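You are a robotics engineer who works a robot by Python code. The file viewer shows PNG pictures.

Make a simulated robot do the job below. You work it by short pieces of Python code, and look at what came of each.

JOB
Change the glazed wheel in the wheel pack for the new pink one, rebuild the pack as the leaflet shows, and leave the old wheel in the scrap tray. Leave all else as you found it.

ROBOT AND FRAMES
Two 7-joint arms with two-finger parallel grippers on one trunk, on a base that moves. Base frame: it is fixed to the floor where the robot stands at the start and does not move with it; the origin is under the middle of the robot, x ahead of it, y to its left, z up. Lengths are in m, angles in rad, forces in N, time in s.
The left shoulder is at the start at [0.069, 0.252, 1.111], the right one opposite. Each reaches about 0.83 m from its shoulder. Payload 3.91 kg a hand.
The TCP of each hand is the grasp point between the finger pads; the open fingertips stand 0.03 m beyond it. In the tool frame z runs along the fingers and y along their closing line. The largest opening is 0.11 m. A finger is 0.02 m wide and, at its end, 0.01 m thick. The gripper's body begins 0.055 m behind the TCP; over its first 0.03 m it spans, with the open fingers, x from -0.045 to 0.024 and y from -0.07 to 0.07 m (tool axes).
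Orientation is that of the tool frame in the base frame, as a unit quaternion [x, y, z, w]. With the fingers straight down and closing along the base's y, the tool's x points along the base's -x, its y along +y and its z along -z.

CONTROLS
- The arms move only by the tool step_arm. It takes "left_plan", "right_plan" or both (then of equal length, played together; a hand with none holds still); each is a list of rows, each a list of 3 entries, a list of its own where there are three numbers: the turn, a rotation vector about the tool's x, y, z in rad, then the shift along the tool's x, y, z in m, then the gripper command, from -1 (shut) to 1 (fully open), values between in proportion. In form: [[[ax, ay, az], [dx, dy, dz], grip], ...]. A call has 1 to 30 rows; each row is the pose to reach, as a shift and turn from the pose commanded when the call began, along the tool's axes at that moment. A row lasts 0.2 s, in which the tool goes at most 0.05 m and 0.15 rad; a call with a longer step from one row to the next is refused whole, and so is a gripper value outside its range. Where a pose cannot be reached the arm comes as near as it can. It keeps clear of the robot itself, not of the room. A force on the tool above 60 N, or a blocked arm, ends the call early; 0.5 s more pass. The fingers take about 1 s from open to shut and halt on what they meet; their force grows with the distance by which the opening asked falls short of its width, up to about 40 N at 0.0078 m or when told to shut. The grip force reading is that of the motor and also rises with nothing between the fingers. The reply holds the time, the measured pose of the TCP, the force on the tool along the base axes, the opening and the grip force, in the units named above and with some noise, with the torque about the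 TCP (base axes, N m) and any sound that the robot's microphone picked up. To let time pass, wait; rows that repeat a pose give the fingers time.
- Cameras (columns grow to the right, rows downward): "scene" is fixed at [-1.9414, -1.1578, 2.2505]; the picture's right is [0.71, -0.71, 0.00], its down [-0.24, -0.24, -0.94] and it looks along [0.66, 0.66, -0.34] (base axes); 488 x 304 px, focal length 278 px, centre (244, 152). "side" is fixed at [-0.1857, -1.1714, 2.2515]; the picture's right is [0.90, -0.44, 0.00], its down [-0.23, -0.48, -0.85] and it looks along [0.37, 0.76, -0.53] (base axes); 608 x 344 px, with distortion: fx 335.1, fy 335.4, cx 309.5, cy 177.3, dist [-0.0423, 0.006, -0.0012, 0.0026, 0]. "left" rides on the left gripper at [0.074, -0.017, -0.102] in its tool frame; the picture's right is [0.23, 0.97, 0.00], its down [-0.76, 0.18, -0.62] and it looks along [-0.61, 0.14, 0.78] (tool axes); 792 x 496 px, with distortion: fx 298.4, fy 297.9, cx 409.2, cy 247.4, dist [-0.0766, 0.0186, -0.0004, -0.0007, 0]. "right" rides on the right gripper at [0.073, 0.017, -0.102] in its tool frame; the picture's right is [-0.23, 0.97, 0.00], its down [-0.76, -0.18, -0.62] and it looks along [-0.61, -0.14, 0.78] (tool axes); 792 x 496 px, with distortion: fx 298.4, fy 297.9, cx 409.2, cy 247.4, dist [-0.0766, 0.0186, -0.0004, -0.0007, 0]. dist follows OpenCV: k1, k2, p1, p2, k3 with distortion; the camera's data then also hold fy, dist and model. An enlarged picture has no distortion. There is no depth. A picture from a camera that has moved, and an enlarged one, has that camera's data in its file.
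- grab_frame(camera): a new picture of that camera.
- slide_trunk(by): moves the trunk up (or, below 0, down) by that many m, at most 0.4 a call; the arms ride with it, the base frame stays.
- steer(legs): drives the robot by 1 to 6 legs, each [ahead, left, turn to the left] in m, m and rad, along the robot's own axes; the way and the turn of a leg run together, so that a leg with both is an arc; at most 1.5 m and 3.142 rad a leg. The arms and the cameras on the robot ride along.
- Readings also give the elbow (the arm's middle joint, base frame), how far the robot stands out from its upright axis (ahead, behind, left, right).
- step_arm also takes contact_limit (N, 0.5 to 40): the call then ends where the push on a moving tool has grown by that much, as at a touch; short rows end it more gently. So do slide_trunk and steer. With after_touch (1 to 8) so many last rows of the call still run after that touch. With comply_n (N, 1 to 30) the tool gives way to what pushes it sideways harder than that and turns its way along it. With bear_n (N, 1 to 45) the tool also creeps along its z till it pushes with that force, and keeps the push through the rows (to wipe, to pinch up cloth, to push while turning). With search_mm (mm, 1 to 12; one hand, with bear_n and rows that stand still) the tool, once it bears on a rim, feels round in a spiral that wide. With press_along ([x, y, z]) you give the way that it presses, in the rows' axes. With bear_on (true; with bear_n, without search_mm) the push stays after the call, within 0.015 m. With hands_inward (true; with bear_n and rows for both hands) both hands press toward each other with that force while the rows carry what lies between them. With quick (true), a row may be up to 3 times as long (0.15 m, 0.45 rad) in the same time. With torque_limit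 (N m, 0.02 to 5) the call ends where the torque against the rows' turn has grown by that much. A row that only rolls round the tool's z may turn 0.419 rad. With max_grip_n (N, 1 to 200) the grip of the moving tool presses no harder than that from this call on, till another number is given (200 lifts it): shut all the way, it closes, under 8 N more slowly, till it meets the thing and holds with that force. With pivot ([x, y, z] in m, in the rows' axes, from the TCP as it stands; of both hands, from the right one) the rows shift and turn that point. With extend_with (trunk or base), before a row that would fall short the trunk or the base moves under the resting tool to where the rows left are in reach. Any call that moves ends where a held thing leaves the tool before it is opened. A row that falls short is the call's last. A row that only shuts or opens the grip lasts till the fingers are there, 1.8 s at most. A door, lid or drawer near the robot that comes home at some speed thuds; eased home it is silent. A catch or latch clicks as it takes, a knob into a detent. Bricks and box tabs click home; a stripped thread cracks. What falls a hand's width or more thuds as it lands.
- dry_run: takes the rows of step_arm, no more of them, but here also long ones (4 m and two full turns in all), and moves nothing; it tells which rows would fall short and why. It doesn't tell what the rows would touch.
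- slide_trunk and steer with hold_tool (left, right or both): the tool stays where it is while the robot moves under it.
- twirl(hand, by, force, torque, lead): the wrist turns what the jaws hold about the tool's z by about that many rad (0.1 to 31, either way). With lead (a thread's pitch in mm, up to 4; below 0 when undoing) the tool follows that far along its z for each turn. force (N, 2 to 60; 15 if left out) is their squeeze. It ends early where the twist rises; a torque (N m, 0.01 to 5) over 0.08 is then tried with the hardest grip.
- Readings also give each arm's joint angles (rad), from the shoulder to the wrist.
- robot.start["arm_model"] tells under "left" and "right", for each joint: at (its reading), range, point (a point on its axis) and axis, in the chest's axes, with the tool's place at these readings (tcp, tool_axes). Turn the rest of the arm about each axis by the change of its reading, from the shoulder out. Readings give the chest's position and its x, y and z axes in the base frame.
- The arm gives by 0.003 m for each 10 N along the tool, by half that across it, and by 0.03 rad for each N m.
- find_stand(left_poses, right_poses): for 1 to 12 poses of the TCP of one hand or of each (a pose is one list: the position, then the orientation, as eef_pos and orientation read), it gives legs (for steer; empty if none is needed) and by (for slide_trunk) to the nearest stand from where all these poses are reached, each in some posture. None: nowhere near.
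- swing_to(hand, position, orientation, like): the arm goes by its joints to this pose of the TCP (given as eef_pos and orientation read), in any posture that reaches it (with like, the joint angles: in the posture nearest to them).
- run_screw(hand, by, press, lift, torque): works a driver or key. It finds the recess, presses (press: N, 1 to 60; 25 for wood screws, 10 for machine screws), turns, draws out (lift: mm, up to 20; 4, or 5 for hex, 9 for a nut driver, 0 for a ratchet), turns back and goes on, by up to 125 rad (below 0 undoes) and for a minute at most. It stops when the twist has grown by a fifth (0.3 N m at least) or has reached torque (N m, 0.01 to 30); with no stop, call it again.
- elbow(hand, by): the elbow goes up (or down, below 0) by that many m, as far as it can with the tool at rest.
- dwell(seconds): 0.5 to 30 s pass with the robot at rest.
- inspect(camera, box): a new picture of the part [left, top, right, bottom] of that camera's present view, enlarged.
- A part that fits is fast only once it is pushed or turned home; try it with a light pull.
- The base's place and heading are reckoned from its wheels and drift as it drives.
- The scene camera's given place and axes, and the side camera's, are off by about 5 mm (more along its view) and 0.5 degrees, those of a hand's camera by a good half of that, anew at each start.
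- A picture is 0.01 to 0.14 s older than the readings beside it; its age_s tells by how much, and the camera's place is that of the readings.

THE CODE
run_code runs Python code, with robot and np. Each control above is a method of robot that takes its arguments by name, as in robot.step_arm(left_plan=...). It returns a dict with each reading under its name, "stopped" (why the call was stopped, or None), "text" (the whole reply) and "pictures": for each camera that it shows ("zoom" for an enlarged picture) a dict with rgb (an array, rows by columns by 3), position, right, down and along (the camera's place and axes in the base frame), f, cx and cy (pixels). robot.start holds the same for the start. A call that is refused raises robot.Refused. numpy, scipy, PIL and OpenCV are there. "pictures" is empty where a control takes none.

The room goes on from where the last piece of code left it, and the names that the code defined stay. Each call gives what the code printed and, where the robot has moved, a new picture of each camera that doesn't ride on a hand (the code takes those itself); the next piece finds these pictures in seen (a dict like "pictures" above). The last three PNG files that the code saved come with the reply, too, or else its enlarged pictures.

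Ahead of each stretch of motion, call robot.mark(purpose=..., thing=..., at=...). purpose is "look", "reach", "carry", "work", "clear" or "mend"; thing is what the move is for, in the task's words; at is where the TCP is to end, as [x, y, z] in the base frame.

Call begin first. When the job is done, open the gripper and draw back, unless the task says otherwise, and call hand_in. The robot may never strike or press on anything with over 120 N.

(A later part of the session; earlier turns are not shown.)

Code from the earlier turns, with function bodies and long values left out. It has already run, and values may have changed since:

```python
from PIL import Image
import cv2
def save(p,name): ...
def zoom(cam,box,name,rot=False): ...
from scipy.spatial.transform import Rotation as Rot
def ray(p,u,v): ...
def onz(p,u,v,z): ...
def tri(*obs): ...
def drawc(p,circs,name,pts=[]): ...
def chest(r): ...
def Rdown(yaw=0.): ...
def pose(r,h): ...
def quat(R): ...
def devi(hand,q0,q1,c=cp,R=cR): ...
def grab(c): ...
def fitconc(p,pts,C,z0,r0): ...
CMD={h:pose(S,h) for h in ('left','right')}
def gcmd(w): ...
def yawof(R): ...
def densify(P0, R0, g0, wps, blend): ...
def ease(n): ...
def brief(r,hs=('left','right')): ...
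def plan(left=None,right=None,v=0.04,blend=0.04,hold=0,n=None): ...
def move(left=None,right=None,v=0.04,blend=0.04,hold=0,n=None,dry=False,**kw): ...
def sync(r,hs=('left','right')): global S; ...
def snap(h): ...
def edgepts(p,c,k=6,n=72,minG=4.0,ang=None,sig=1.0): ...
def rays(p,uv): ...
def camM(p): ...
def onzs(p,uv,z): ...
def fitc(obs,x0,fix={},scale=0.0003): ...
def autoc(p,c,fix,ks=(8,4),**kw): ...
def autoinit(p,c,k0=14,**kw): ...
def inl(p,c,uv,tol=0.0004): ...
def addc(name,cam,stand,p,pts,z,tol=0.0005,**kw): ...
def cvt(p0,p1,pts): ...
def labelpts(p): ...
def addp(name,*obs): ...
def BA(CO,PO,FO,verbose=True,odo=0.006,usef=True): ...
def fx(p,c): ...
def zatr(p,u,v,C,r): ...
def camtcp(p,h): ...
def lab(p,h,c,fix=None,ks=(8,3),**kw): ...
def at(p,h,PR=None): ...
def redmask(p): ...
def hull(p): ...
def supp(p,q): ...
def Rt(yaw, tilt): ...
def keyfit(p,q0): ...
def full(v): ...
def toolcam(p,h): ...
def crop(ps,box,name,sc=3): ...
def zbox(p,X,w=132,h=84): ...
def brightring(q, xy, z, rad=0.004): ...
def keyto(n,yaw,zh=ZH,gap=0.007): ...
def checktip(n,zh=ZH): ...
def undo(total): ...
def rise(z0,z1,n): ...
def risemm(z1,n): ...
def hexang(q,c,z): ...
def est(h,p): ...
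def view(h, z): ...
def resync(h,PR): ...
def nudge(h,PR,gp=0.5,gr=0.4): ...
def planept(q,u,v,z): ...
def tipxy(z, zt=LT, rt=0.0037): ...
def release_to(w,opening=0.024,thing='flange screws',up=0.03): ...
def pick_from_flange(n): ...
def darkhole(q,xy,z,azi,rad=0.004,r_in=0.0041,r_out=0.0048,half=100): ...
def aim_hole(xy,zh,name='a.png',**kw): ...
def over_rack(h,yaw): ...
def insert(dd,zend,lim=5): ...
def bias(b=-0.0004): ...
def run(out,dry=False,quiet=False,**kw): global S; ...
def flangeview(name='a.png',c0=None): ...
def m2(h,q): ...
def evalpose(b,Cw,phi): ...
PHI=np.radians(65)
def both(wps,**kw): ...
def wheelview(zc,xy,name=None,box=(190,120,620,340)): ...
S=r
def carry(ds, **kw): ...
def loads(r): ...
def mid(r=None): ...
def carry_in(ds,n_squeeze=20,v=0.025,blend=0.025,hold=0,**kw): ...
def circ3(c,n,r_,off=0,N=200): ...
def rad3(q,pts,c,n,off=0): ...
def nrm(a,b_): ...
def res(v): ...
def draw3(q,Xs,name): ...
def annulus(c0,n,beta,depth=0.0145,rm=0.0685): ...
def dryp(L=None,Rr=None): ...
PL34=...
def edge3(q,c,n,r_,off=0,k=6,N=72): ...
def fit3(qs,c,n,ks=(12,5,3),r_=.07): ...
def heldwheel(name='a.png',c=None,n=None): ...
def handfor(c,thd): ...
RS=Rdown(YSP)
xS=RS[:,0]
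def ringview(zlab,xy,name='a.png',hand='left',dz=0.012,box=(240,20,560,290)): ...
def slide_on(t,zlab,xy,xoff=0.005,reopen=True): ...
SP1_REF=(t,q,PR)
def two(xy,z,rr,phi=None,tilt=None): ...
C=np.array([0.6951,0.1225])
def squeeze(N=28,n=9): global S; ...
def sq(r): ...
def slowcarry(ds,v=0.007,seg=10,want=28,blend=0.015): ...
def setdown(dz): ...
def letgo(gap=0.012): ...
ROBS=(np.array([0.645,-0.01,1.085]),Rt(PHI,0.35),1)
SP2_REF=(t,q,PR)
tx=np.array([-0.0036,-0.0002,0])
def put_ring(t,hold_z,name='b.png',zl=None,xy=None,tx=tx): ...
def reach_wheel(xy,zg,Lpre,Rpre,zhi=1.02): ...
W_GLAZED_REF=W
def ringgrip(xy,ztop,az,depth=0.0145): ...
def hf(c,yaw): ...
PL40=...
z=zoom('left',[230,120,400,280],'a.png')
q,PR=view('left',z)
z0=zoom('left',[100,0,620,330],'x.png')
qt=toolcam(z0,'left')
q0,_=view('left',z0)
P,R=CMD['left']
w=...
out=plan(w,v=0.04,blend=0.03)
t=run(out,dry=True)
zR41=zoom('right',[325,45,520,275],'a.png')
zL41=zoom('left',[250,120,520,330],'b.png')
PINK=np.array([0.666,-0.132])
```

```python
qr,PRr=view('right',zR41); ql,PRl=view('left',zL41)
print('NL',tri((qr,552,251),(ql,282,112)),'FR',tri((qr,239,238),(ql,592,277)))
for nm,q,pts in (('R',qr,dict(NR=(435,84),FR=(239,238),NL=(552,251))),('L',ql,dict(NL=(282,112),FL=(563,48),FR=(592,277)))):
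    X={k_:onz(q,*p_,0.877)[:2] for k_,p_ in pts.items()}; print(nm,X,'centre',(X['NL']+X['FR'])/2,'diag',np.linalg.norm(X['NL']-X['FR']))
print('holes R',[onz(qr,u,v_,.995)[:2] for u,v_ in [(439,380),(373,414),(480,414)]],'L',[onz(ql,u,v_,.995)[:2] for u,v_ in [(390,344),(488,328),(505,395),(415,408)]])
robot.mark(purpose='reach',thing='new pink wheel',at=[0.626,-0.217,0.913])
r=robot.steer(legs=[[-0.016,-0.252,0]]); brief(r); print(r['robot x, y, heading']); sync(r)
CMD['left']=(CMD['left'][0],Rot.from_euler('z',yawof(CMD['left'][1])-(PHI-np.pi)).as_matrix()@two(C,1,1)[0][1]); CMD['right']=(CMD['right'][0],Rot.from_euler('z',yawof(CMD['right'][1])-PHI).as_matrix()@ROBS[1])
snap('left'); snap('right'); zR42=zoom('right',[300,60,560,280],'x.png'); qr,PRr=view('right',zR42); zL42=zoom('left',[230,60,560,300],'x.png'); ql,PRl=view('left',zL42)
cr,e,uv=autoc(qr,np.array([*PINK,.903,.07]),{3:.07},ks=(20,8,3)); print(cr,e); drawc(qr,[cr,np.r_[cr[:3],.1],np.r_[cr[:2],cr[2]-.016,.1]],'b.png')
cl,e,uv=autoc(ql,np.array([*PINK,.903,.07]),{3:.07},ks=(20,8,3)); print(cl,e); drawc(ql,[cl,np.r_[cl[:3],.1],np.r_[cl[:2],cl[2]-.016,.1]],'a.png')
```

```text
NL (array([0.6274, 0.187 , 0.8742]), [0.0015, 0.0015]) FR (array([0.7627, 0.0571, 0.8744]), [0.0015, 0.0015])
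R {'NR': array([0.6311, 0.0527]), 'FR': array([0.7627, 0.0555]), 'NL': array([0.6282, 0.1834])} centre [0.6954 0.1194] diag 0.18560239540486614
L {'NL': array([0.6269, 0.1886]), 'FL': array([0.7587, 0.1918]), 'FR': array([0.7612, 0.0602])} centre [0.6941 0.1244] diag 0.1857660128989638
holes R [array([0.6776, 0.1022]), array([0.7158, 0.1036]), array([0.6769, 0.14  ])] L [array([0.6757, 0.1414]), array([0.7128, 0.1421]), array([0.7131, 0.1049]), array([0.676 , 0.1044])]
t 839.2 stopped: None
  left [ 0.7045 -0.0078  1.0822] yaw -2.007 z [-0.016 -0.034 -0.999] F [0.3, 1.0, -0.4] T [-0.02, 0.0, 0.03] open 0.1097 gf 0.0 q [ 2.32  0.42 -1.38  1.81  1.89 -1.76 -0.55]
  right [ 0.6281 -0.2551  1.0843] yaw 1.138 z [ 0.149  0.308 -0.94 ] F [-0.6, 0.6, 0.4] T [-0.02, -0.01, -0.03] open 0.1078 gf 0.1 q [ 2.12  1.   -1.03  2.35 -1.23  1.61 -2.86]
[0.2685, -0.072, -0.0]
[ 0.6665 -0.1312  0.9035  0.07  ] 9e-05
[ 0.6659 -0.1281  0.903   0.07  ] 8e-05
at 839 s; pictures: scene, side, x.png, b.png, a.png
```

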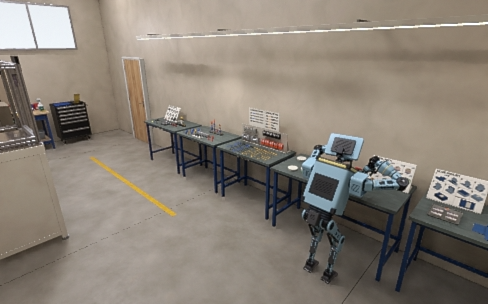

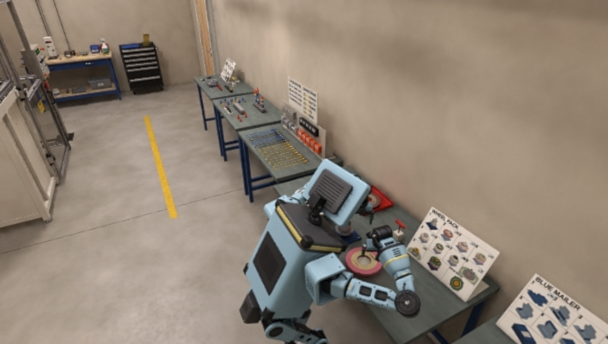

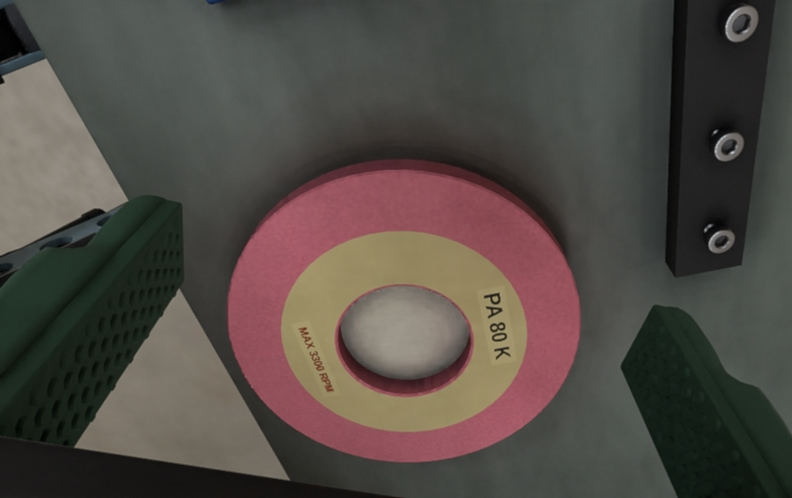

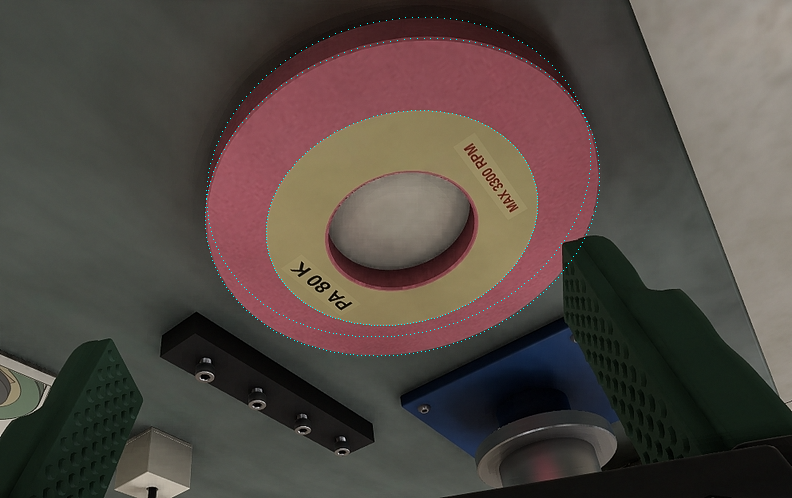

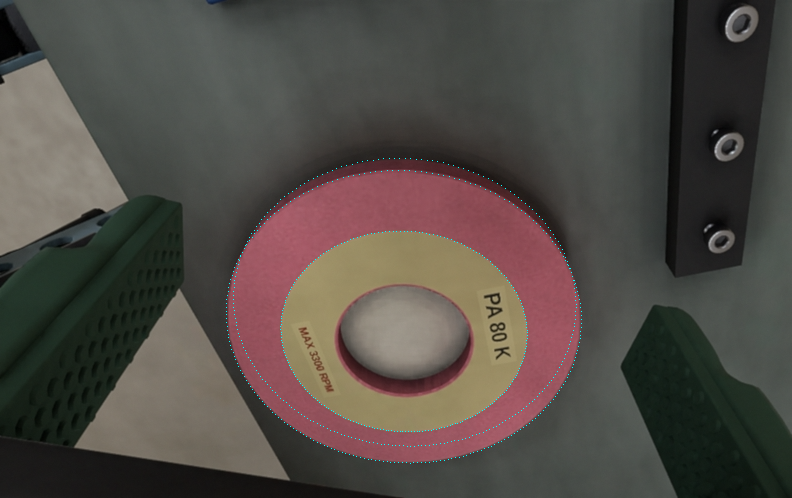

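```python
PINK=np.array([0.6662,-0.1297])
r=reach_wheel(PINK,0.913,[],[],zhi=0.97)
W=wheelview(.903,PINK)
if r is not None and not r['stopped']:
    r=squeeze(); W=wheelview(.903,PINK)
```

```text
every row is in reach
t 841.8 stopped: None
  left [ 0.7093 -0.0393  0.9148] yaw -2.007 z [-0.016 -0.034 -0.999] F [-0.5, -0.1, -0.1] T [0.01, -0.01, 0.05] open 0.1097 gf 0.2 q [ 2.07  0.36 -1.59  1.86  1.58 -1.52 -0.51]
  right [ 0.6246 -0.2227  0.9125] yaw 1.132 z [ 0.023  0.031 -0.999] F [0.4, 0.2, 0.0] T [-0.01, 0.0, -0.07] open 0.1078 gf 0.0 q [ 1.89  0.78 -1.41  2.37 -1.66  1.66 -2.69]
  >> left joints allow a turn about the tool's z of: [2.443, -3.491] | right joints allow a turn about the tool's z of: [5.76, -0.175]
left label [ 0.6651 -0.1303  0.9007] 0.00015 20 in tool [-0.1013 -0.0011  0.0174]
right label [ 0.6662 -0.1305  0.905 ] 3e-05 16 in tool [-0.1007  0.0019  0.0119]
t 843.8 stopped: None
  left [ 0.7079 -0.0463  0.9142] yaw -2.013 z [-0.003 -0.002 -1.   ] F [8.6, 26.6, 3.2] T [0.54, -0.25, -0.39] open 0.1097 gf 0.4 q [ 2.07  0.33 -1.59  1.85  1.57 -1.55 -0.49]
  right [ 0.6264 -0.2152  0.9129] yaw 1.139 z [ 0.009  0.001 -1.   ] F [-11.4, -27.3, 3.3] T [-0.57, 0.31, 0.25] open 0.1079 gf 1.2 q [ 1.9   0.73 -1.42  2.34 -1.65  1.69 -2.69]
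  >> left joints allow a turn about the tool's z of: [2.443, -3.491] | right joints allow a turn about the tool's z of: [5.76, -0.349]
squeeze 28.7 net [-2.8 -0.7  6.5] middle [ 0.6671 -0.1308  0.9136] dz(l-r) 0.0013
left label [ 0.6672 -0.1282  0.9026] 3e-05 23 in tool [-0.092  -0.0009  0.0119]
right label [ 0.6663 -0.1297  0.9032] 8e-05 20 in tool [-0.0942 -0.0002  0.0099]
at 844 s; pictures: scene, side, left.png, right.png
```

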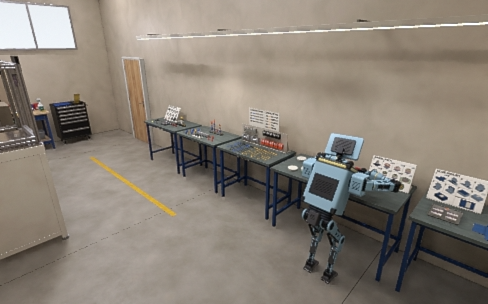

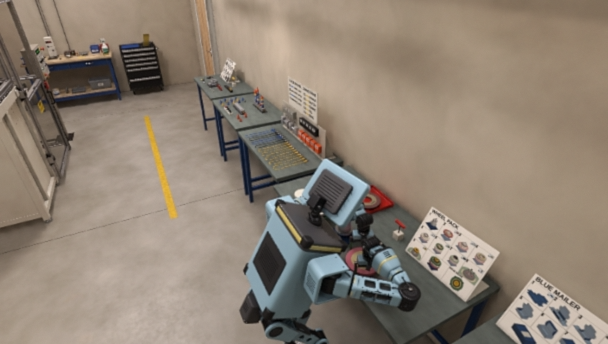

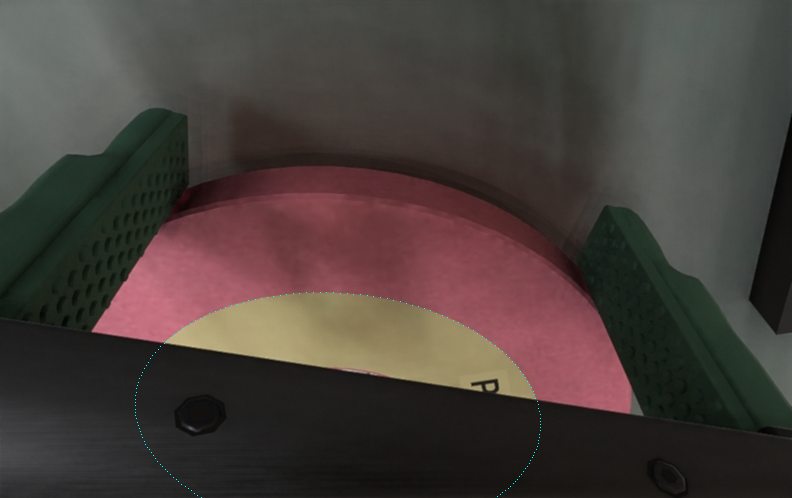

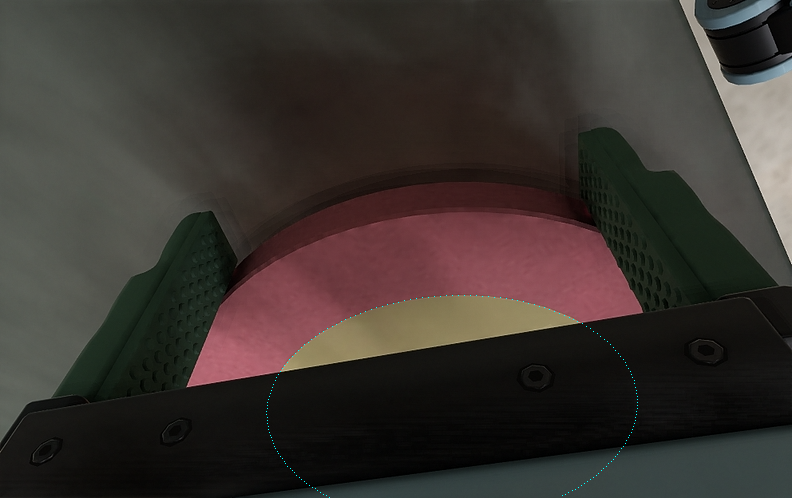

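```python
C3=np.array([0.6955,0.1245])
robot.mark(purpose='carry',thing='new pink wheel',at=two(C3,0.952,0.094)[1][0].tolist())
ok=slowcarry([[0,0,0.015]],v=0.004,seg=8)
if ok:
    m=mid(); T=np.r_[C3-m[:2],0]; up=np.array([0,0,1.083-m[2]])
    ok=slowcarry([up*0.5,up+T*0.1,T+up,T+[0,0,1.03-m[2]]],v=0.009,seg=14,blend=0.012)
W=wheelview(mid()[2]-0.009,mid()[:2])
```

```text
every row is in reach
mid [ 0.6681 -0.1308  0.9262] squeeze 27.0 weight 10.6 dz 0.0014 T -0.42 0.25 [] None
every row is in reach
mid [ 0.668  -0.1182  1.0411] squeeze 29.4 weight 10.0 dz 0.0021 T -0.41 0.27 [] None
mid [ 0.6786 -0.0268  1.0819] squeeze 30.7 weight 10.1 dz 0.0022 T -0.18 0.46 [] None
mid [0.6914 0.0971 1.0831] squeeze 32.2 weight 11.8 dz 0.0005 T -0.14 0.48 [] None
mid [0.6944 0.1261 1.0301] squeeze 28.5 weight 9.1 dz 0.0029 T -0.05 0.54 [] None
left label [0.6942 0.1281 1.0201] 4e-05 23 in tool [-0.0917 -0.0009  0.0117]
right label [0.6956 0.1275 1.0179] 0.0001 19 in tool [-0.0952 -0.0002  0.0113]
at 857 s; pictures: scene, side, left.png, right.png
```

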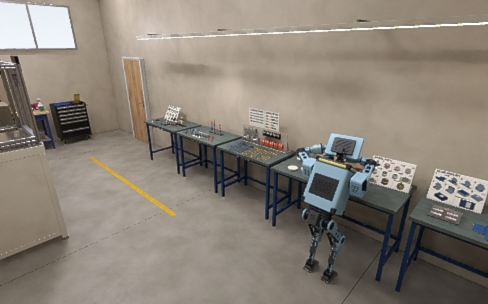

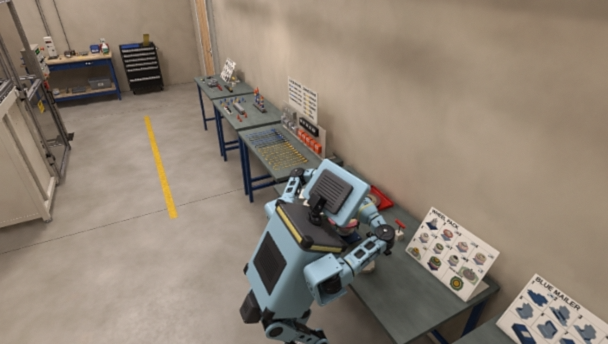

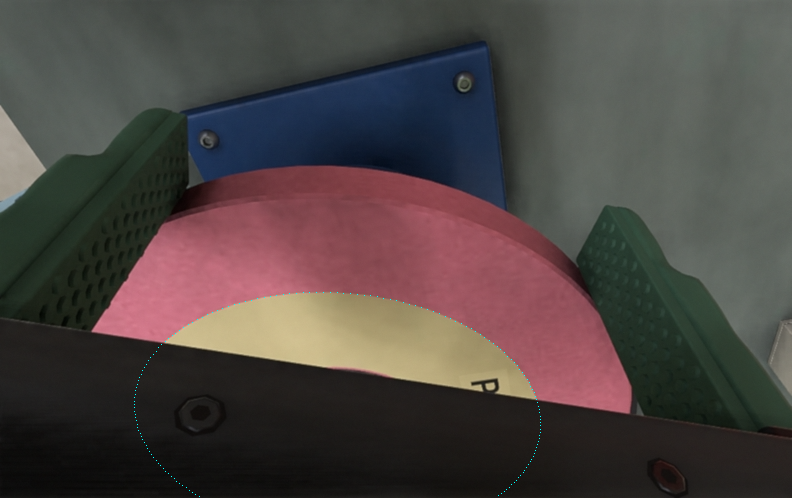

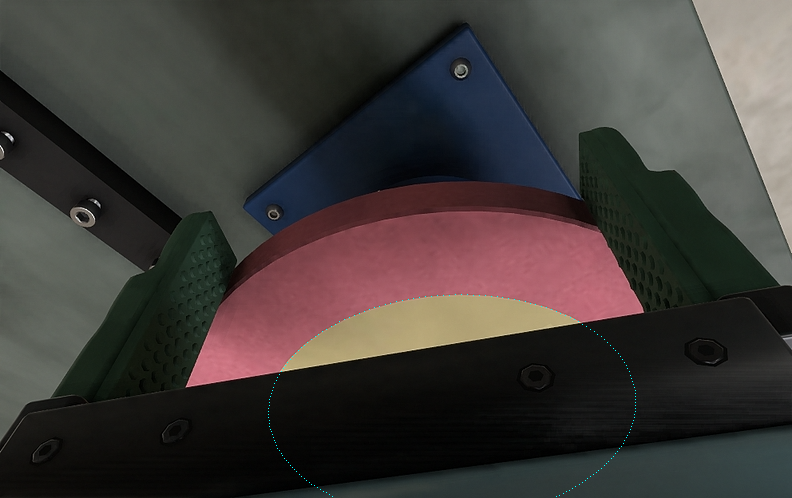

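```python
import inspect as _ins
W=wheelview(1.019,(0.6944,0.1261))
print(mid(), sq(S))
for h in W: print(h,'ref label',W_GLAZED_REF[h][3],W_GLAZED_REF[h][4],W_GLAZED_REF[h][2][0], 'now',W[h][2][0])
```

```text
left label [0.6942 0.128  1.02  ] 4e-05 22 in tool [-0.0918 -0.0009  0.0117]
right label [0.6956 0.1275 1.0179] 9e-05 19 in tool [-0.0951 -0.0002  0.0113]
[0.6944 0.1261 1.0301] (np.float64(28.541005174487957), np.float64(9.1))
left ref label [0.6969 0.1242 1.0152 0.07  ] [-0.0919 -0.0007  0.0116] [0.7359 0.2074 1.0269] now [0.7329 0.2112 1.0316]
right ref label [0.6965 0.1225 1.0167 0.07  ] [-0.0929  0.      0.0084] [0.6572 0.0383 1.0252] now [0.6565 0.0406 1.0288]
at 857 s; pictures: left.png, right.png
```

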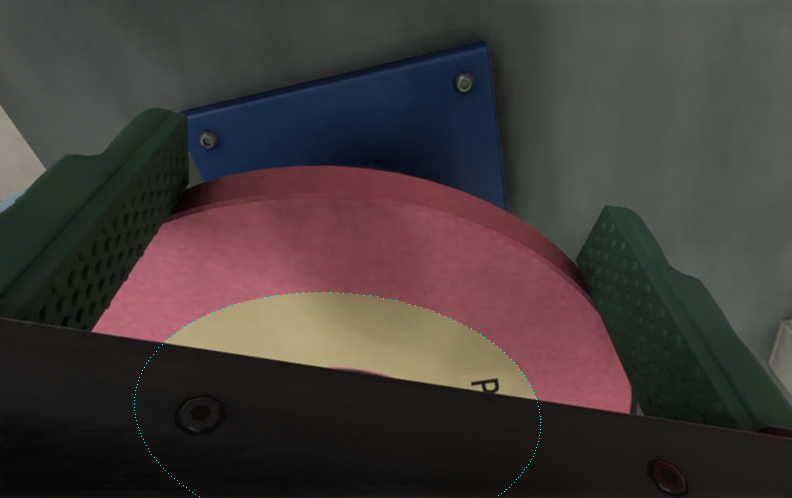

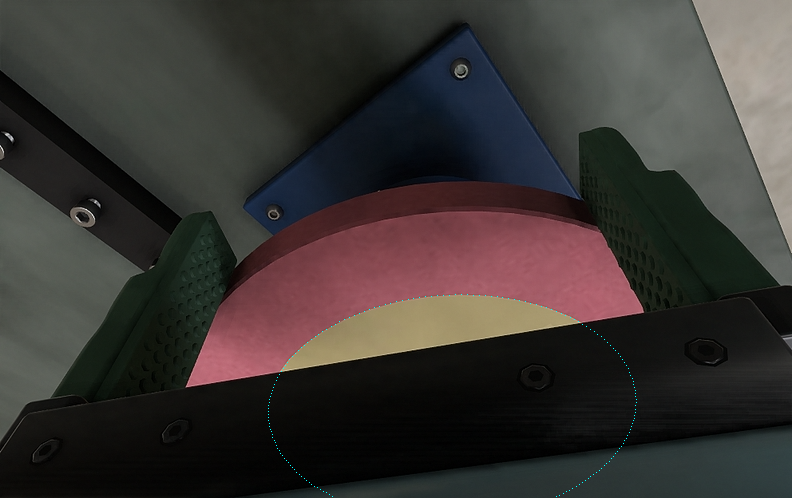

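```python
def scrpx(q,u,v,r=13):
    g=q['rgb'].astype(float); sub=g[v-r:v+r+1,u-r:u+r+1]
    # not-blue mask: the screw head on the blue plate
    m=(sub[...,0]+1)/(sub[...,2]+1); m=cv2.GaussianBlur(m,(0,0),0.8)
    k=(m>0.72).astype(np.uint8); n,lab,st,ce=cv2.connectedComponentsWithStats(k)
    i=lab[r,r] if lab[r,r] else 1+np.argmax(st[1:,4])
    return u-r+ce[i][0],v-r+ce[i][1],st[i,4]
res={}
for nm,WW,px in (('ref',W_GLAZED_REF,{'left':[(202,148),(460,90)],'right':[(458,68),(273,217)]}),('now',W,{'left':[(208,140),(463,83)],'right':[(460,70),(274,214)]})):
    for h in ('left','right'):
        q=WW[h][1]; X=[]
        for u,v in px[h]:
            a=scrpx(q,u,v); X.append(onz(q,a[0],a[1],0.877)); print(nm,h,np.round(a,1),X[-1])
        res[nm,h]=np.array(X)
        print('   label - screws', WW[h][3][:2]-np.mean(X,0)[:2],' tcp - screws',WW[h][2][0][:2]-np.mean(X,0)[:2])
    print(nm,'centre of four',np.vstack([res[nm,'left'],res[nm,'right']]).mean(0))
```

```text
ref left [202.  146.8 279. ] [0.6287 0.1887 0.877 ]
ref left [460.5  88.2 306. ] [0.76   0.1917 0.877 ]
   label - screws [ 0.0025 -0.066 ]  tcp - screws [0.0415 0.0172]
ref right [458.2  65.9 360. ] [0.6307 0.0527 0.877 ]
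ref right [272.6 215.6 204. ] [0.762  0.0561 0.877 ]
   label - screws [0.0001 0.0681]  tcp - screws [-0.0392 -0.0161]
ref centre of four [0.6954 0.1223 0.877 ]
now left [207.7 139.  237. ] [0.6285 0.1931 0.877 ]
now left [464.5  81.5 289. ] [0.7598 0.1961 0.877 ]
   label - screws [-0.     -0.0665]  tcp - screws [0.0388 0.0167]
now right [460.3  67.9 294. ] [0.6315 0.0568 0.877 ]
now right [273.5 211.9 186. ] [0.7634 0.0601 0.877 ]
   label - screws [-0.0019  0.069 ]  tcp - screws [-0.0409 -0.0178]
now centre of four [0.6958 0.1265 0.877 ]
at 857 s; pictures: none, as the robot has not moved
```

```python
print(CMD['left'][0],CMD['right'][0],pose(S,'left')[0],pose(S,'right')[0])
robot.mark(purpose='carry',thing='pink wheel',at=[0.696,0.126,0.952])
d=np.array([0.0018,-0.0002,-0.0045])
r=move([(CMD['left'][0]+d+[0,0,-0.001],None,1)],[(CMD['right'][0]+d+[0,0,0.001],None,1)],v=0.002,hold=1,quiet=True); loads(r)
W=wheelview(1.0145,(0.696,0.127))
def wheel_off(WW,px={'left':[(202,148),(460,90)],'right':[(458,68),(273,217)]}):
    X=[]
    for h in ('left','right'):
        q=WW[h][1]
        for (u,v) in px[h]:
            a=scrpx(q,u,v,16); a=scrpx(q,int(round(a[0])),int(round(a[1]))); X.append(onz(q,a[0],a[1],0.877)); print(h,np.round(a,1),X[-1])
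    c=np.mean(X,0); l=(WW['left'][3][:2]+WW['right'][3][:2])/2; t=(WW['left'][2][0][:2]+WW['right'][2][0][:2])/2
    print('screws',c[:2],'label-screws',l-c[:2],'tcp-screws',t-c[:2]); return l-c[:2]
wheel_off(W_GLAZED_REF); wheel_off(W)
```

```text
[0.7355 0.2094 1.033 ] [0.6536 0.0396 1.0317] [0.7331 0.2113 1.0316] [0.6557 0.0409 1.0287]
squeeze 28.1 net [ 0.8  0.3 -9.4] middle [0.6967 0.1253 1.0253] dz(l-r) 0.0004
left label [0.6961 0.127  1.014 ] 2e-05 23 in tool [-0.0919 -0.0009  0.0122]
right label [0.6959 0.124  1.0177] 6e-05 20 in tool [-0.092   0.0004  0.0072]
left [202.  146.8 279. ] [0.6287 0.1887 0.877 ]
left [460.5  88.2 306. ] [0.76   0.1917 0.877 ]
right [458.2  66.  357. ] [0.6308 0.0527 0.877 ]
right [272.6 215.6 204. ] [0.762  0.0561 0.877 ]
screws [0.6954 0.1223] label-screws [0.0013 0.001 ] tcp-screws [0.0012 0.0005]
left [200.1 143.6 254. ] [0.6285 0.1928 0.877 ]
left [460.1  83.6 312. ] [0.7596 0.1958 0.877 ]
right [464.2  69.1 298. ] [0.6313 0.0565 0.877 ]
right [274.9 216.3 187. ] [0.7636 0.0598 0.877 ]
screws [0.6958 0.1262] label-screws [ 0.0002 -0.0007] tcp-screws [ 0.0011 -0.0011]
at 859 s; pictures: scene, side, left.png, right.png
```

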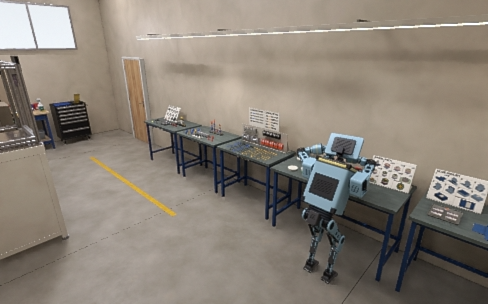

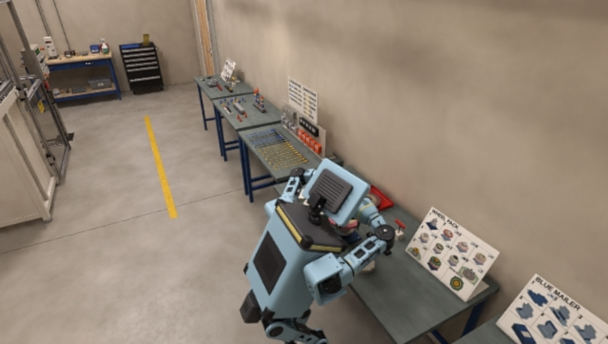

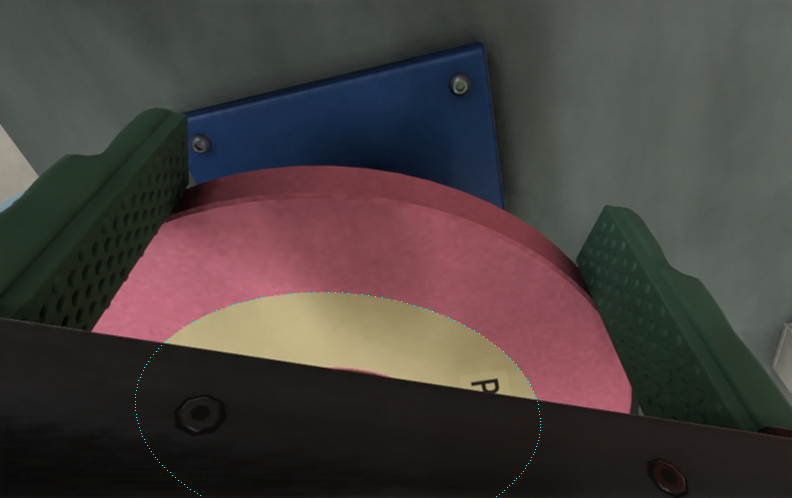

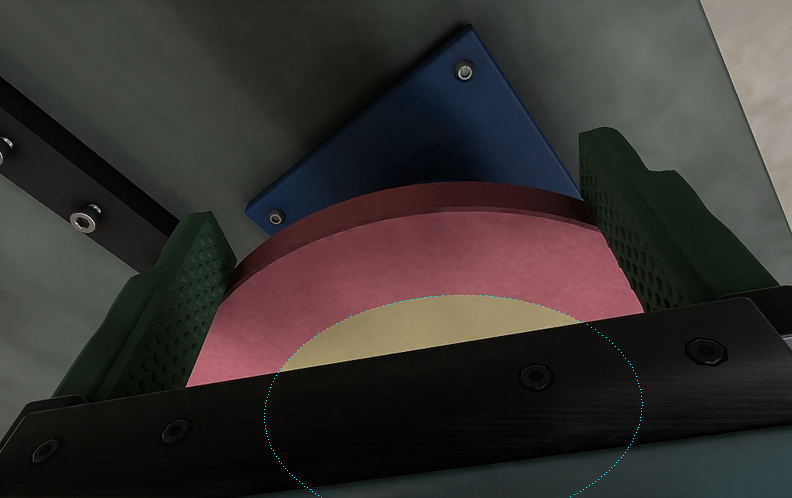

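```python
r=carry([[0,0.0012,-0.0015]],v=0.002,hold=1,quiet=True); loads(r)
for i in range(5):
    r=carry([[0,0,-0.002]],v=0.001,hold=2,quiet=True); loads(r); s_,w_=sq(r)
    F=np.array(r['left_force'])+np.array(r['right_force'])
    if w_<6.5 or np.linalg.norm(F[:2])>4: print('touch'); break
```

```text
squeeze 28.5 net [-0.2  0.  -9.9] middle [0.6968 0.1266 1.0241] dz(l-r) 0.0002
squeeze 28.0 net [ 1.1 -1.2 -9.5] middle [0.6964 0.1265 1.0223] dz(l-r) 0.0011
squeeze 27.6 net [ -0.4  -0.5 -10.6] middle [0.6968 0.1265 1.0205] dz(l-r) 0.0012
squeeze 28.5 net [-1.4  0.3 -7.7] middle [0.6961 0.1263 1.0184] dz(l-r) 0.0000
squeeze 28.0 net [-4.8 -4.3 -8. ] middle [0.6963 0.1262 1.0166] dz(l-r) 0.0012
touch
at 864 s; pictures: scene, side
```

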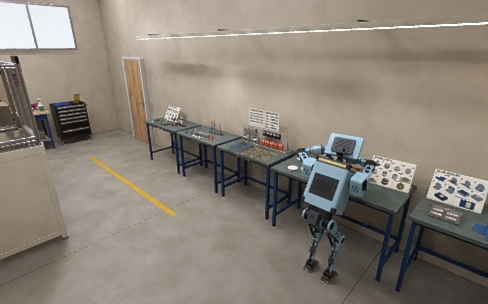

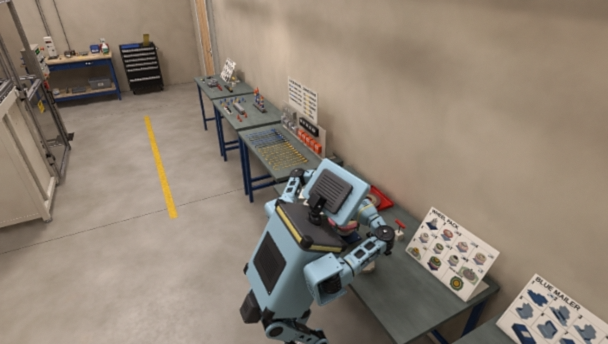

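```python
def slide_down(zend,step=0.008,v=0.004,first=None):
    r=S
    while True:
        F=np.array(r['left_force'])+np.array(r['right_force']); lat=np.clip(F[:2]*0.0001,-0.0008,0.0008)*(np.abs(F[:2])>1.5)
        z=mid(r)[2]; dz=min(first or step,z-zend); first=None
        if dz<0.001: return True
        r=carry([[lat[0],lat[1],-dz*0.25],[lat[0],lat[1],-dz]],v=v,blend=0.0005,quiet=True); loads(r); s_,w_=sq(r)
        if r['stopped'] or w_<2 or s_<15: print('stop',r['stopped']); return False
slide_down(0.956,step=0.012,v=0.004,first=0.004)
```

```text
squeeze 28.9 net [-0.9 -3.9 -7.5] middle [0.695  0.1263 1.0123] dz(l-r) 0.0020
squeeze 28.0 net [-0.9 -0.1 -9.9] middle [0.6961 0.1259 1.0004] dz(l-r) 0.0005
squeeze 27.4 net [-0.6 -3.3 -8.7] middle [0.6965 0.1253 0.9865] dz(l-r) 0.0024
squeeze 27.8 net [ 0.4  0.7 -9.7] middle [0.696  0.1256 0.9759] dz(l-r) 0.0010
squeeze 26.7 net [ -0.5   0.7 -10.2] middle [0.6952 0.1257 0.9636] dz(l-r) 0.0009
squeeze 27.3 net [-1.4  0.3 -9.7] middle [0.6966 0.1245 0.956 ] dz(l-r) 0.0013
at 871 s; pictures: scene, side
```

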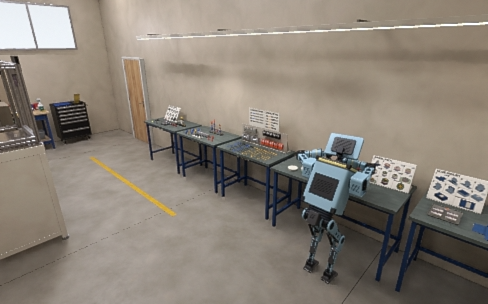

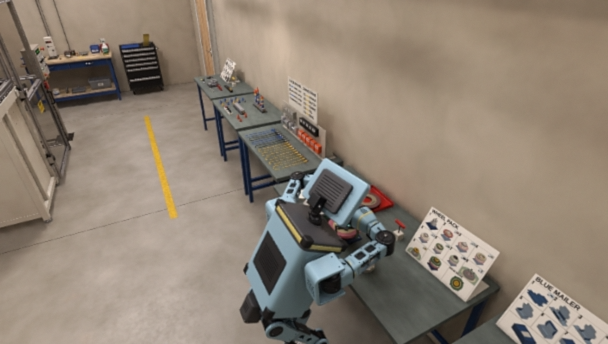

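```python
ok=setdown(0.004); print(ok); loads(S)
print(ROBS, RS, xS, tx)
```

```text
mid [0.6961 0.1255 0.9527] squeeze 27.0 weight 8.0
mid [0.6961 0.1255 0.9526] squeeze 27.1 weight 4.4
mid [0.6961 0.1255 0.9526] squeeze 26.4 weight 1.9
True
squeeze 26.4 net [ 2.5 -1.3 -1.9] middle [0.6961 0.1255 0.9526] dz(l-r) 0.0025
(array([ 0.645, -0.01 ,  1.085]), array([[-0.397 , -0.9063,  0.1449],
       [-0.8514,  0.4226,  0.3108],
       [-0.3429,  0.    , -0.9394]]), 1) [[-0.0108  0.9999  0.    ]
 [ 0.9999  0.0108  0.    ]
 [ 0.      0.     -1.    ]] [-0.0108  0.9999  0.    ] [-0.0036 -0.0002  0.    ]
at 874 s; pictures: scene, side
```

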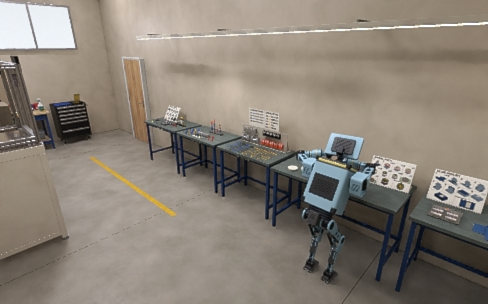

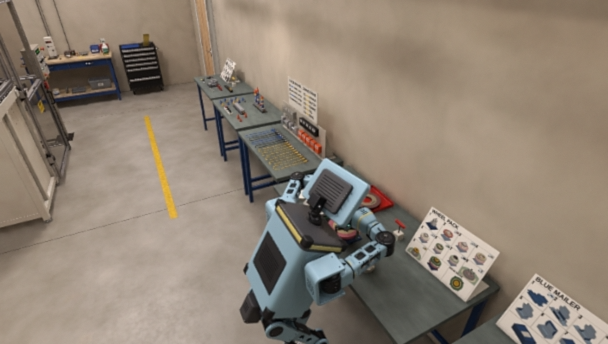

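```python
robot.mark(purpose='clear',thing='pink wheel',at=[0.6365,0.16,1.09])
r=letgo(0.014)
Pl,Rl=CMD['left']; Pr,Rr=CMD['right']
Lw=[(Pl+[0,0,0.06],Rl,1),(np.array([0.70,0.21,1.075]),Rdown(-1.8),1),(np.array([0.6365,0.16,1.09]),RS,1)]
Rw=[(Pr+[0,0,0.06],Rr,1),ROBS]
t=move(Lw,Rw,dry=True)
if 'every row' in t: r=move(Lw,Rw,v=0.03,blend=0.02)
pr=snap('right'); Image.fromarray(pr['rgb']).save('r.png'); pl=snap('left'); Image.fromarray(pl['rgb']).save('l.png')
print({k:v for k,v in S.items() if 'base' in k})
```

```text
t 875.7 stopped: None
  left [0.7364 0.2134 0.952 ] yaw -2.006 z [-0.016 -0.034 -0.999] F [0.3, -0.2, 0.2] T [0.0, 0.0, 0.01] open 0.1097 gf 0.2 q [ 2.12  1.03 -1.53  1.97  1.65 -1.62 -1.06]
  right [0.6535 0.0342 0.9535] yaw 1.132 z [ 0.018  0.031 -0.999] F [-0.2, -0.4, 1.7] T [-0.01, 0.01, 0.01] open 0.1075 gf 0.0 q [ 2.15 -0.04 -1.55  1.69 -1.52  1.55 -2.55]
  >> left joints allow a turn about the tool's z of: [1.92, -4.014] | right joints allow a turn about the tool's z of: [5.585, -0.349]
every row is in reach
t 877.9 stopped: None
  left [0.6386 0.1624 1.0914] yaw -1.559 z [ 0.003  0.003 -1.   ] F [-0.2, -0.5, -0.3] T [-0.01, -0.01, -0.02] open 0.1097 gf 0.0 q [ 2.43  0.97 -1.39  2.2   2.02 -1.83 -0.25]
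  right [ 0.6461 -0.0102  1.0855] yaw 1.128 z [ 0.149  0.313 -0.938] F [-0.3, -0.4, 0.2] T [0.03, -0.01, 0.0] open 0.1075 gf 0.1 q [ 2.27  0.21 -1.28  1.96 -1.48  1.52 -2.48]
  >> left joints allow a turn about the tool's z of: [2.793, -3.316] | right joints allow a turn about the tool's z of: [5.76, -0.524]
{}
at 878 s; pictures: scene, side, r.png, l.png
```

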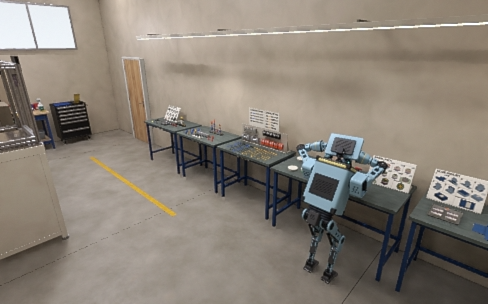

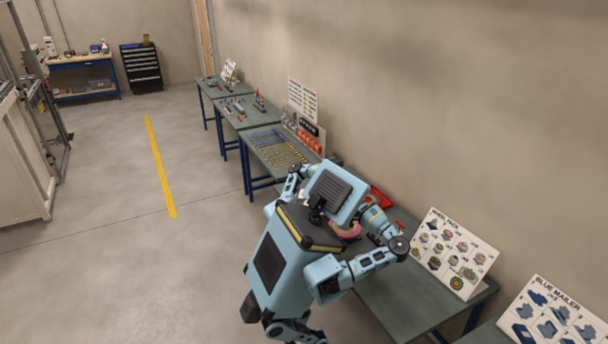

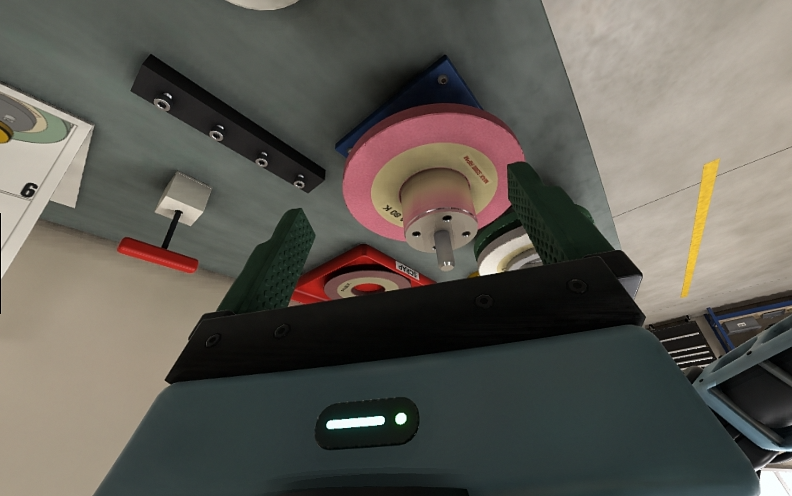

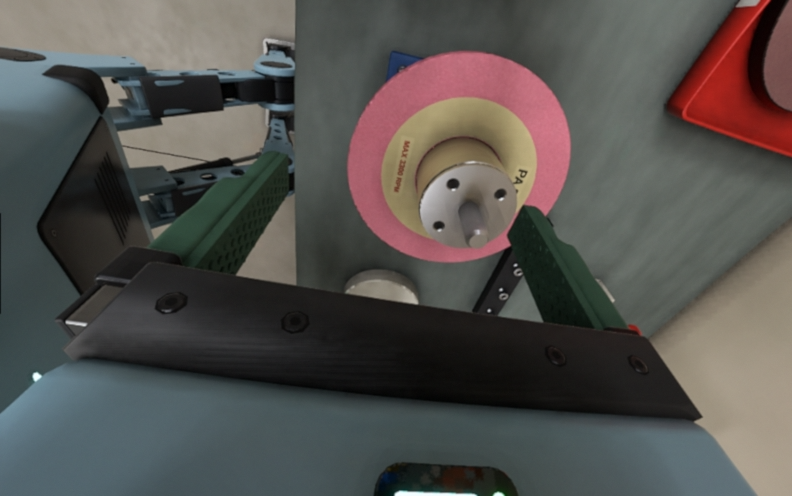

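```python
print([l for l in S['text'].split('\n') if l.startswith(('robot x','stands out','trunk','chest'))])
z=zoom('left',[330,30,600,280],'l.png'); q,PR=view('left',z)
cl,e,uv=autoc(q,np.array([.696,.126,.9415,.07]),{3:.07},ks=(12,5,3)); print('pink label',cl,e)
co,e,uv=autoc(q,np.array([.696,.126,.9415,.1]),{3:.1},ks=(12,5,3)); print('pink rim',co,e); drawc(q,[cl,co],'l.png')
robot.mark(purpose='reach',thing='spacer',at=[0.654,0.404,1.0])
r=robot.steer(legs=[[0.0175,0.249,0]],hold_tool='right'); sync(r); brief(r); print([l for l in S['text'].split('\n') if l.startswith(('robot x','stands out','trunk','chest'))])
```

```text
['trunk travel left (down, up): [-0.377, 0.138]', 'robot x, y, heading: [0.2684, -0.0724, -0.0]', 'stands out: [0.459, 0.299, 0.577, 0.36]', 'chest position: [0.3218, -0.0702, 1.121]', 'chest axes: [[0.8757, -0.0005, -0.4828], [0.0006, 1.0, 0.0], [0.4828, -0.0003, 0.8757]]']
pink label [0.6944 0.1271 0.9407 0.07  ] 5e-05
pink rim [0.6943 0.127  0.9396 0.1   ] 0.00011
t 883.3 stopped: None
  left [0.6572 0.4067 1.0899] yaw -1.562 z [ 0.001  0.001 -1.   ] F [0.0, 0.4, 0.4] T [0.02, 0.04, 0.0] open 0.1097 gf 0.0 q [ 2.42  0.97 -1.39  2.2   2.02 -1.82 -0.25]
  right [ 0.6468 -0.0142  1.0839] yaw 1.130 z [ 0.15   0.312 -0.938] F [0.1, 0.0, -0.4] T [-0.02, 0.0, 0.05] open 0.1075 gf 0.1 q [ 2.13  1.03 -1.06  2.36 -1.23  1.6  -2.87]
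['trunk travel left (down, up): [-0.379, 0.135]', 'robot x, y, heading: [0.2873, 0.1741, -0.002]', 'stands out: [0.439, 0.298, 0.577, 0.595]', 'chest position: [0.3391, 0.1752, 1.1245]', 'chest axes: [[0.8776, -0.0009, -0.4793], [0.001, 1.0, -0.0001], [0.4793, -0.0004, 0.8776]]']
at 883 s; pictures: scene, side, l.png
```

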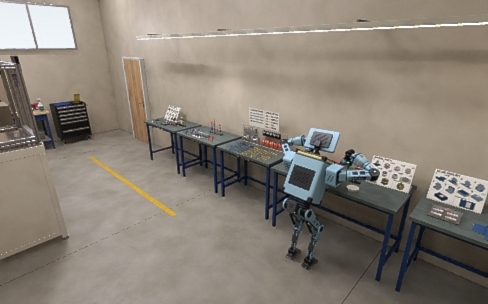

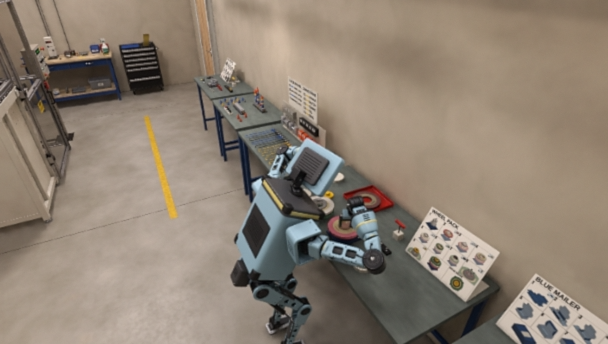

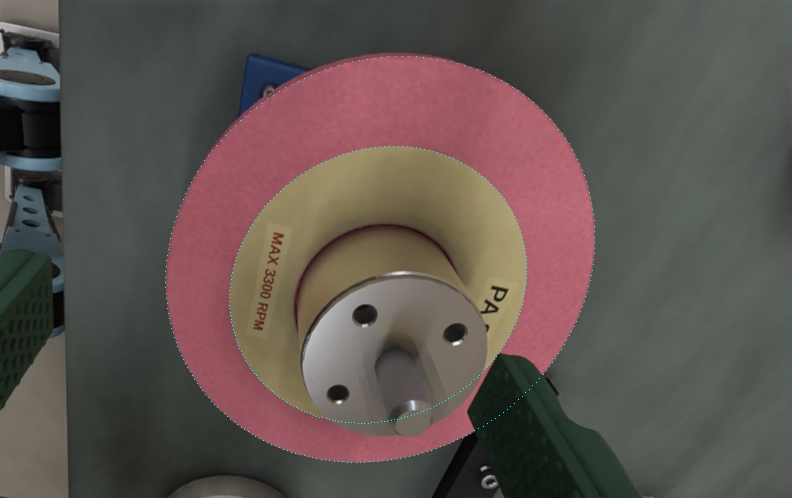

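```python
snap('left'); z=zoom('left',[290,30,570,290],'l.png'); q,PR=view('left',z)
cl,e,uv=autoc(q,np.array([.654,.378,.9433,.07]),{3:.07},ks=(14,5,3)); print('white label',cl,e)
cs,e,uv=autoc(q,np.array([cl[0],cl[1],cl[2]+.012,.055]),{3:.055},ks=(8,5,3)); print('spacer top',cs,e); drawc(q,[cl,cs],'l.png')
snap('right'); z=zoom('right',[310,60,570,290],'r.png'); q2,PR2=view('right',z)
cp,e,uv=autoc(q2,np.array([.695,.124,.9415,.07]),{3:.07},ks=(12,5,3)); print('pink label',cp,e); drawc(q2,[cp],'r.png')
print(type(SP1_REF),type(SP2_REF)); 
for nm in ('SP1_REF','SP2_REF'):
    x=globals()[nm]; print(nm,[type(a) for a in x] if isinstance(x,(tuple,list)) else list(x.keys()))
```

```text
white label [0.6528 0.3797 0.9417 0.07  ] 5e-05
spacer top [0.6532 0.3785 0.95   0.055 ] 9e-05
pink label [0.6959 0.1214 0.9421 0.07  ] 0.00012
<class 'tuple'> <class 'tuple'>
SP1_REF [<class 'numpy.ndarray'>, <class 'dict'>, <class 'tuple'>]
SP2_REF [<class 'numpy.ndarray'>, <class 'dict'>, <class 'tuple'>]
at 883 s; pictures: l.png, r.png
```

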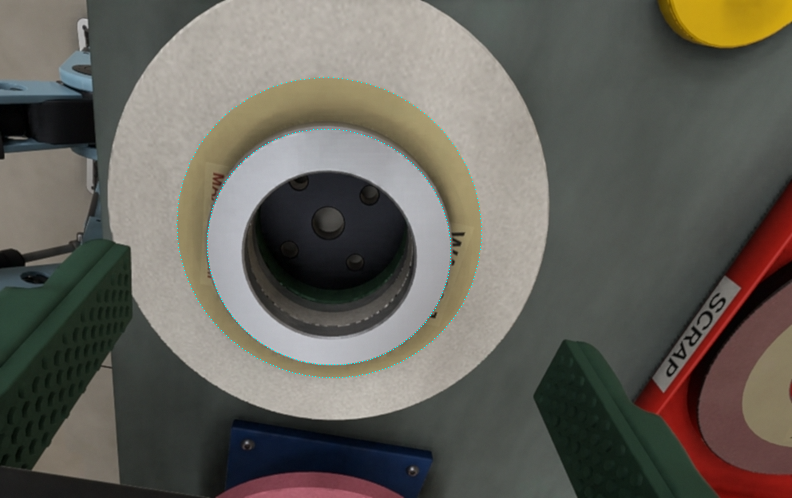

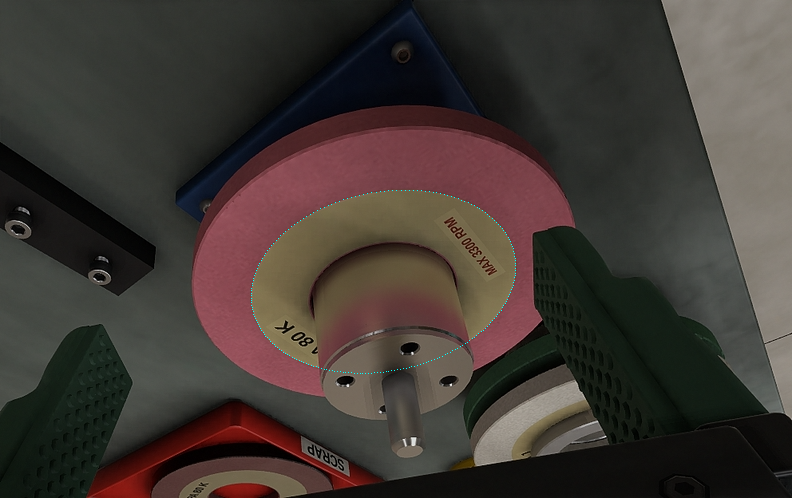

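```python
PK2=np.array([0.653,0.379]); C4=np.array([0.6959,0.1214])
def slide_on2(t,zlab,xy,hz=0.032,xoff=0.004):
    P,R=CMD['left']; P1=P+R@np.array([t[0]+0.026,t[1],0]); dz=t[2]-hz
    r=run(plan([(P1+[0,0,-0.004],R,1),(P1+[0,0,-dz],R,1)],v=0.006,blend=0.002),contact_limit=5)
    if r['stopped']: return None
    t,cl,q,PR=ringview(zlab,xy)
    P,R=CMD['left']
    r=move([(P+R@np.array([0.2*(t[0]+xoff),t[1]+0.0003,t[2]-hz]),R,1),(P+R@np.array([t[0]+xoff,t[1]+0.0003,t[2]-hz]),R,1)],v=0.003,blend=0.001,contact_limit=7)
    return ringview(zlab,xy,'b.png')
P=np.r_[PK2+0.026*xS[:2],0.997]
robot.mark(purpose='reach',thing='spacer',at=[0.653,0.383,0.9805])
r=move([(P,RS,1)],v=0.025)
t,cl,q,PR=ringview(0.9425,PK2)
print(SP1_REF[0],SP1_REF[2][0],SP2_REF[0],SP2_REF[2][0])
Image.fromarray(SP2_REF[1]['rgb']).save('c.png')
```

```text
t 885.0 stopped: None
  left [0.6531 0.4056 0.9993] yaw -1.562 z [ 0.001  0.001 -1.   ] F [-1.1, -0.1, -0.2] T [0.02, -0.01, 0.04] open 0.1097 gf 0.1 q [ 2.24  1.02 -1.5   2.34  1.79 -1.67 -0.23]
  >> left joints allow a turn about the tool's z of: [2.793, -3.316]
label [0.654  0.3797 0.9433] 9e-05 57 in tool [-0.0265  0.0006  0.0555]
[-0.0055 -0.0012  0.0633] [0.6965 0.1293 1.0322] [-0.0044  0.0006  0.0956] [0.6947 0.1268 1.0358]
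at 885 s; pictures: scene, side, a.png, c.png
```

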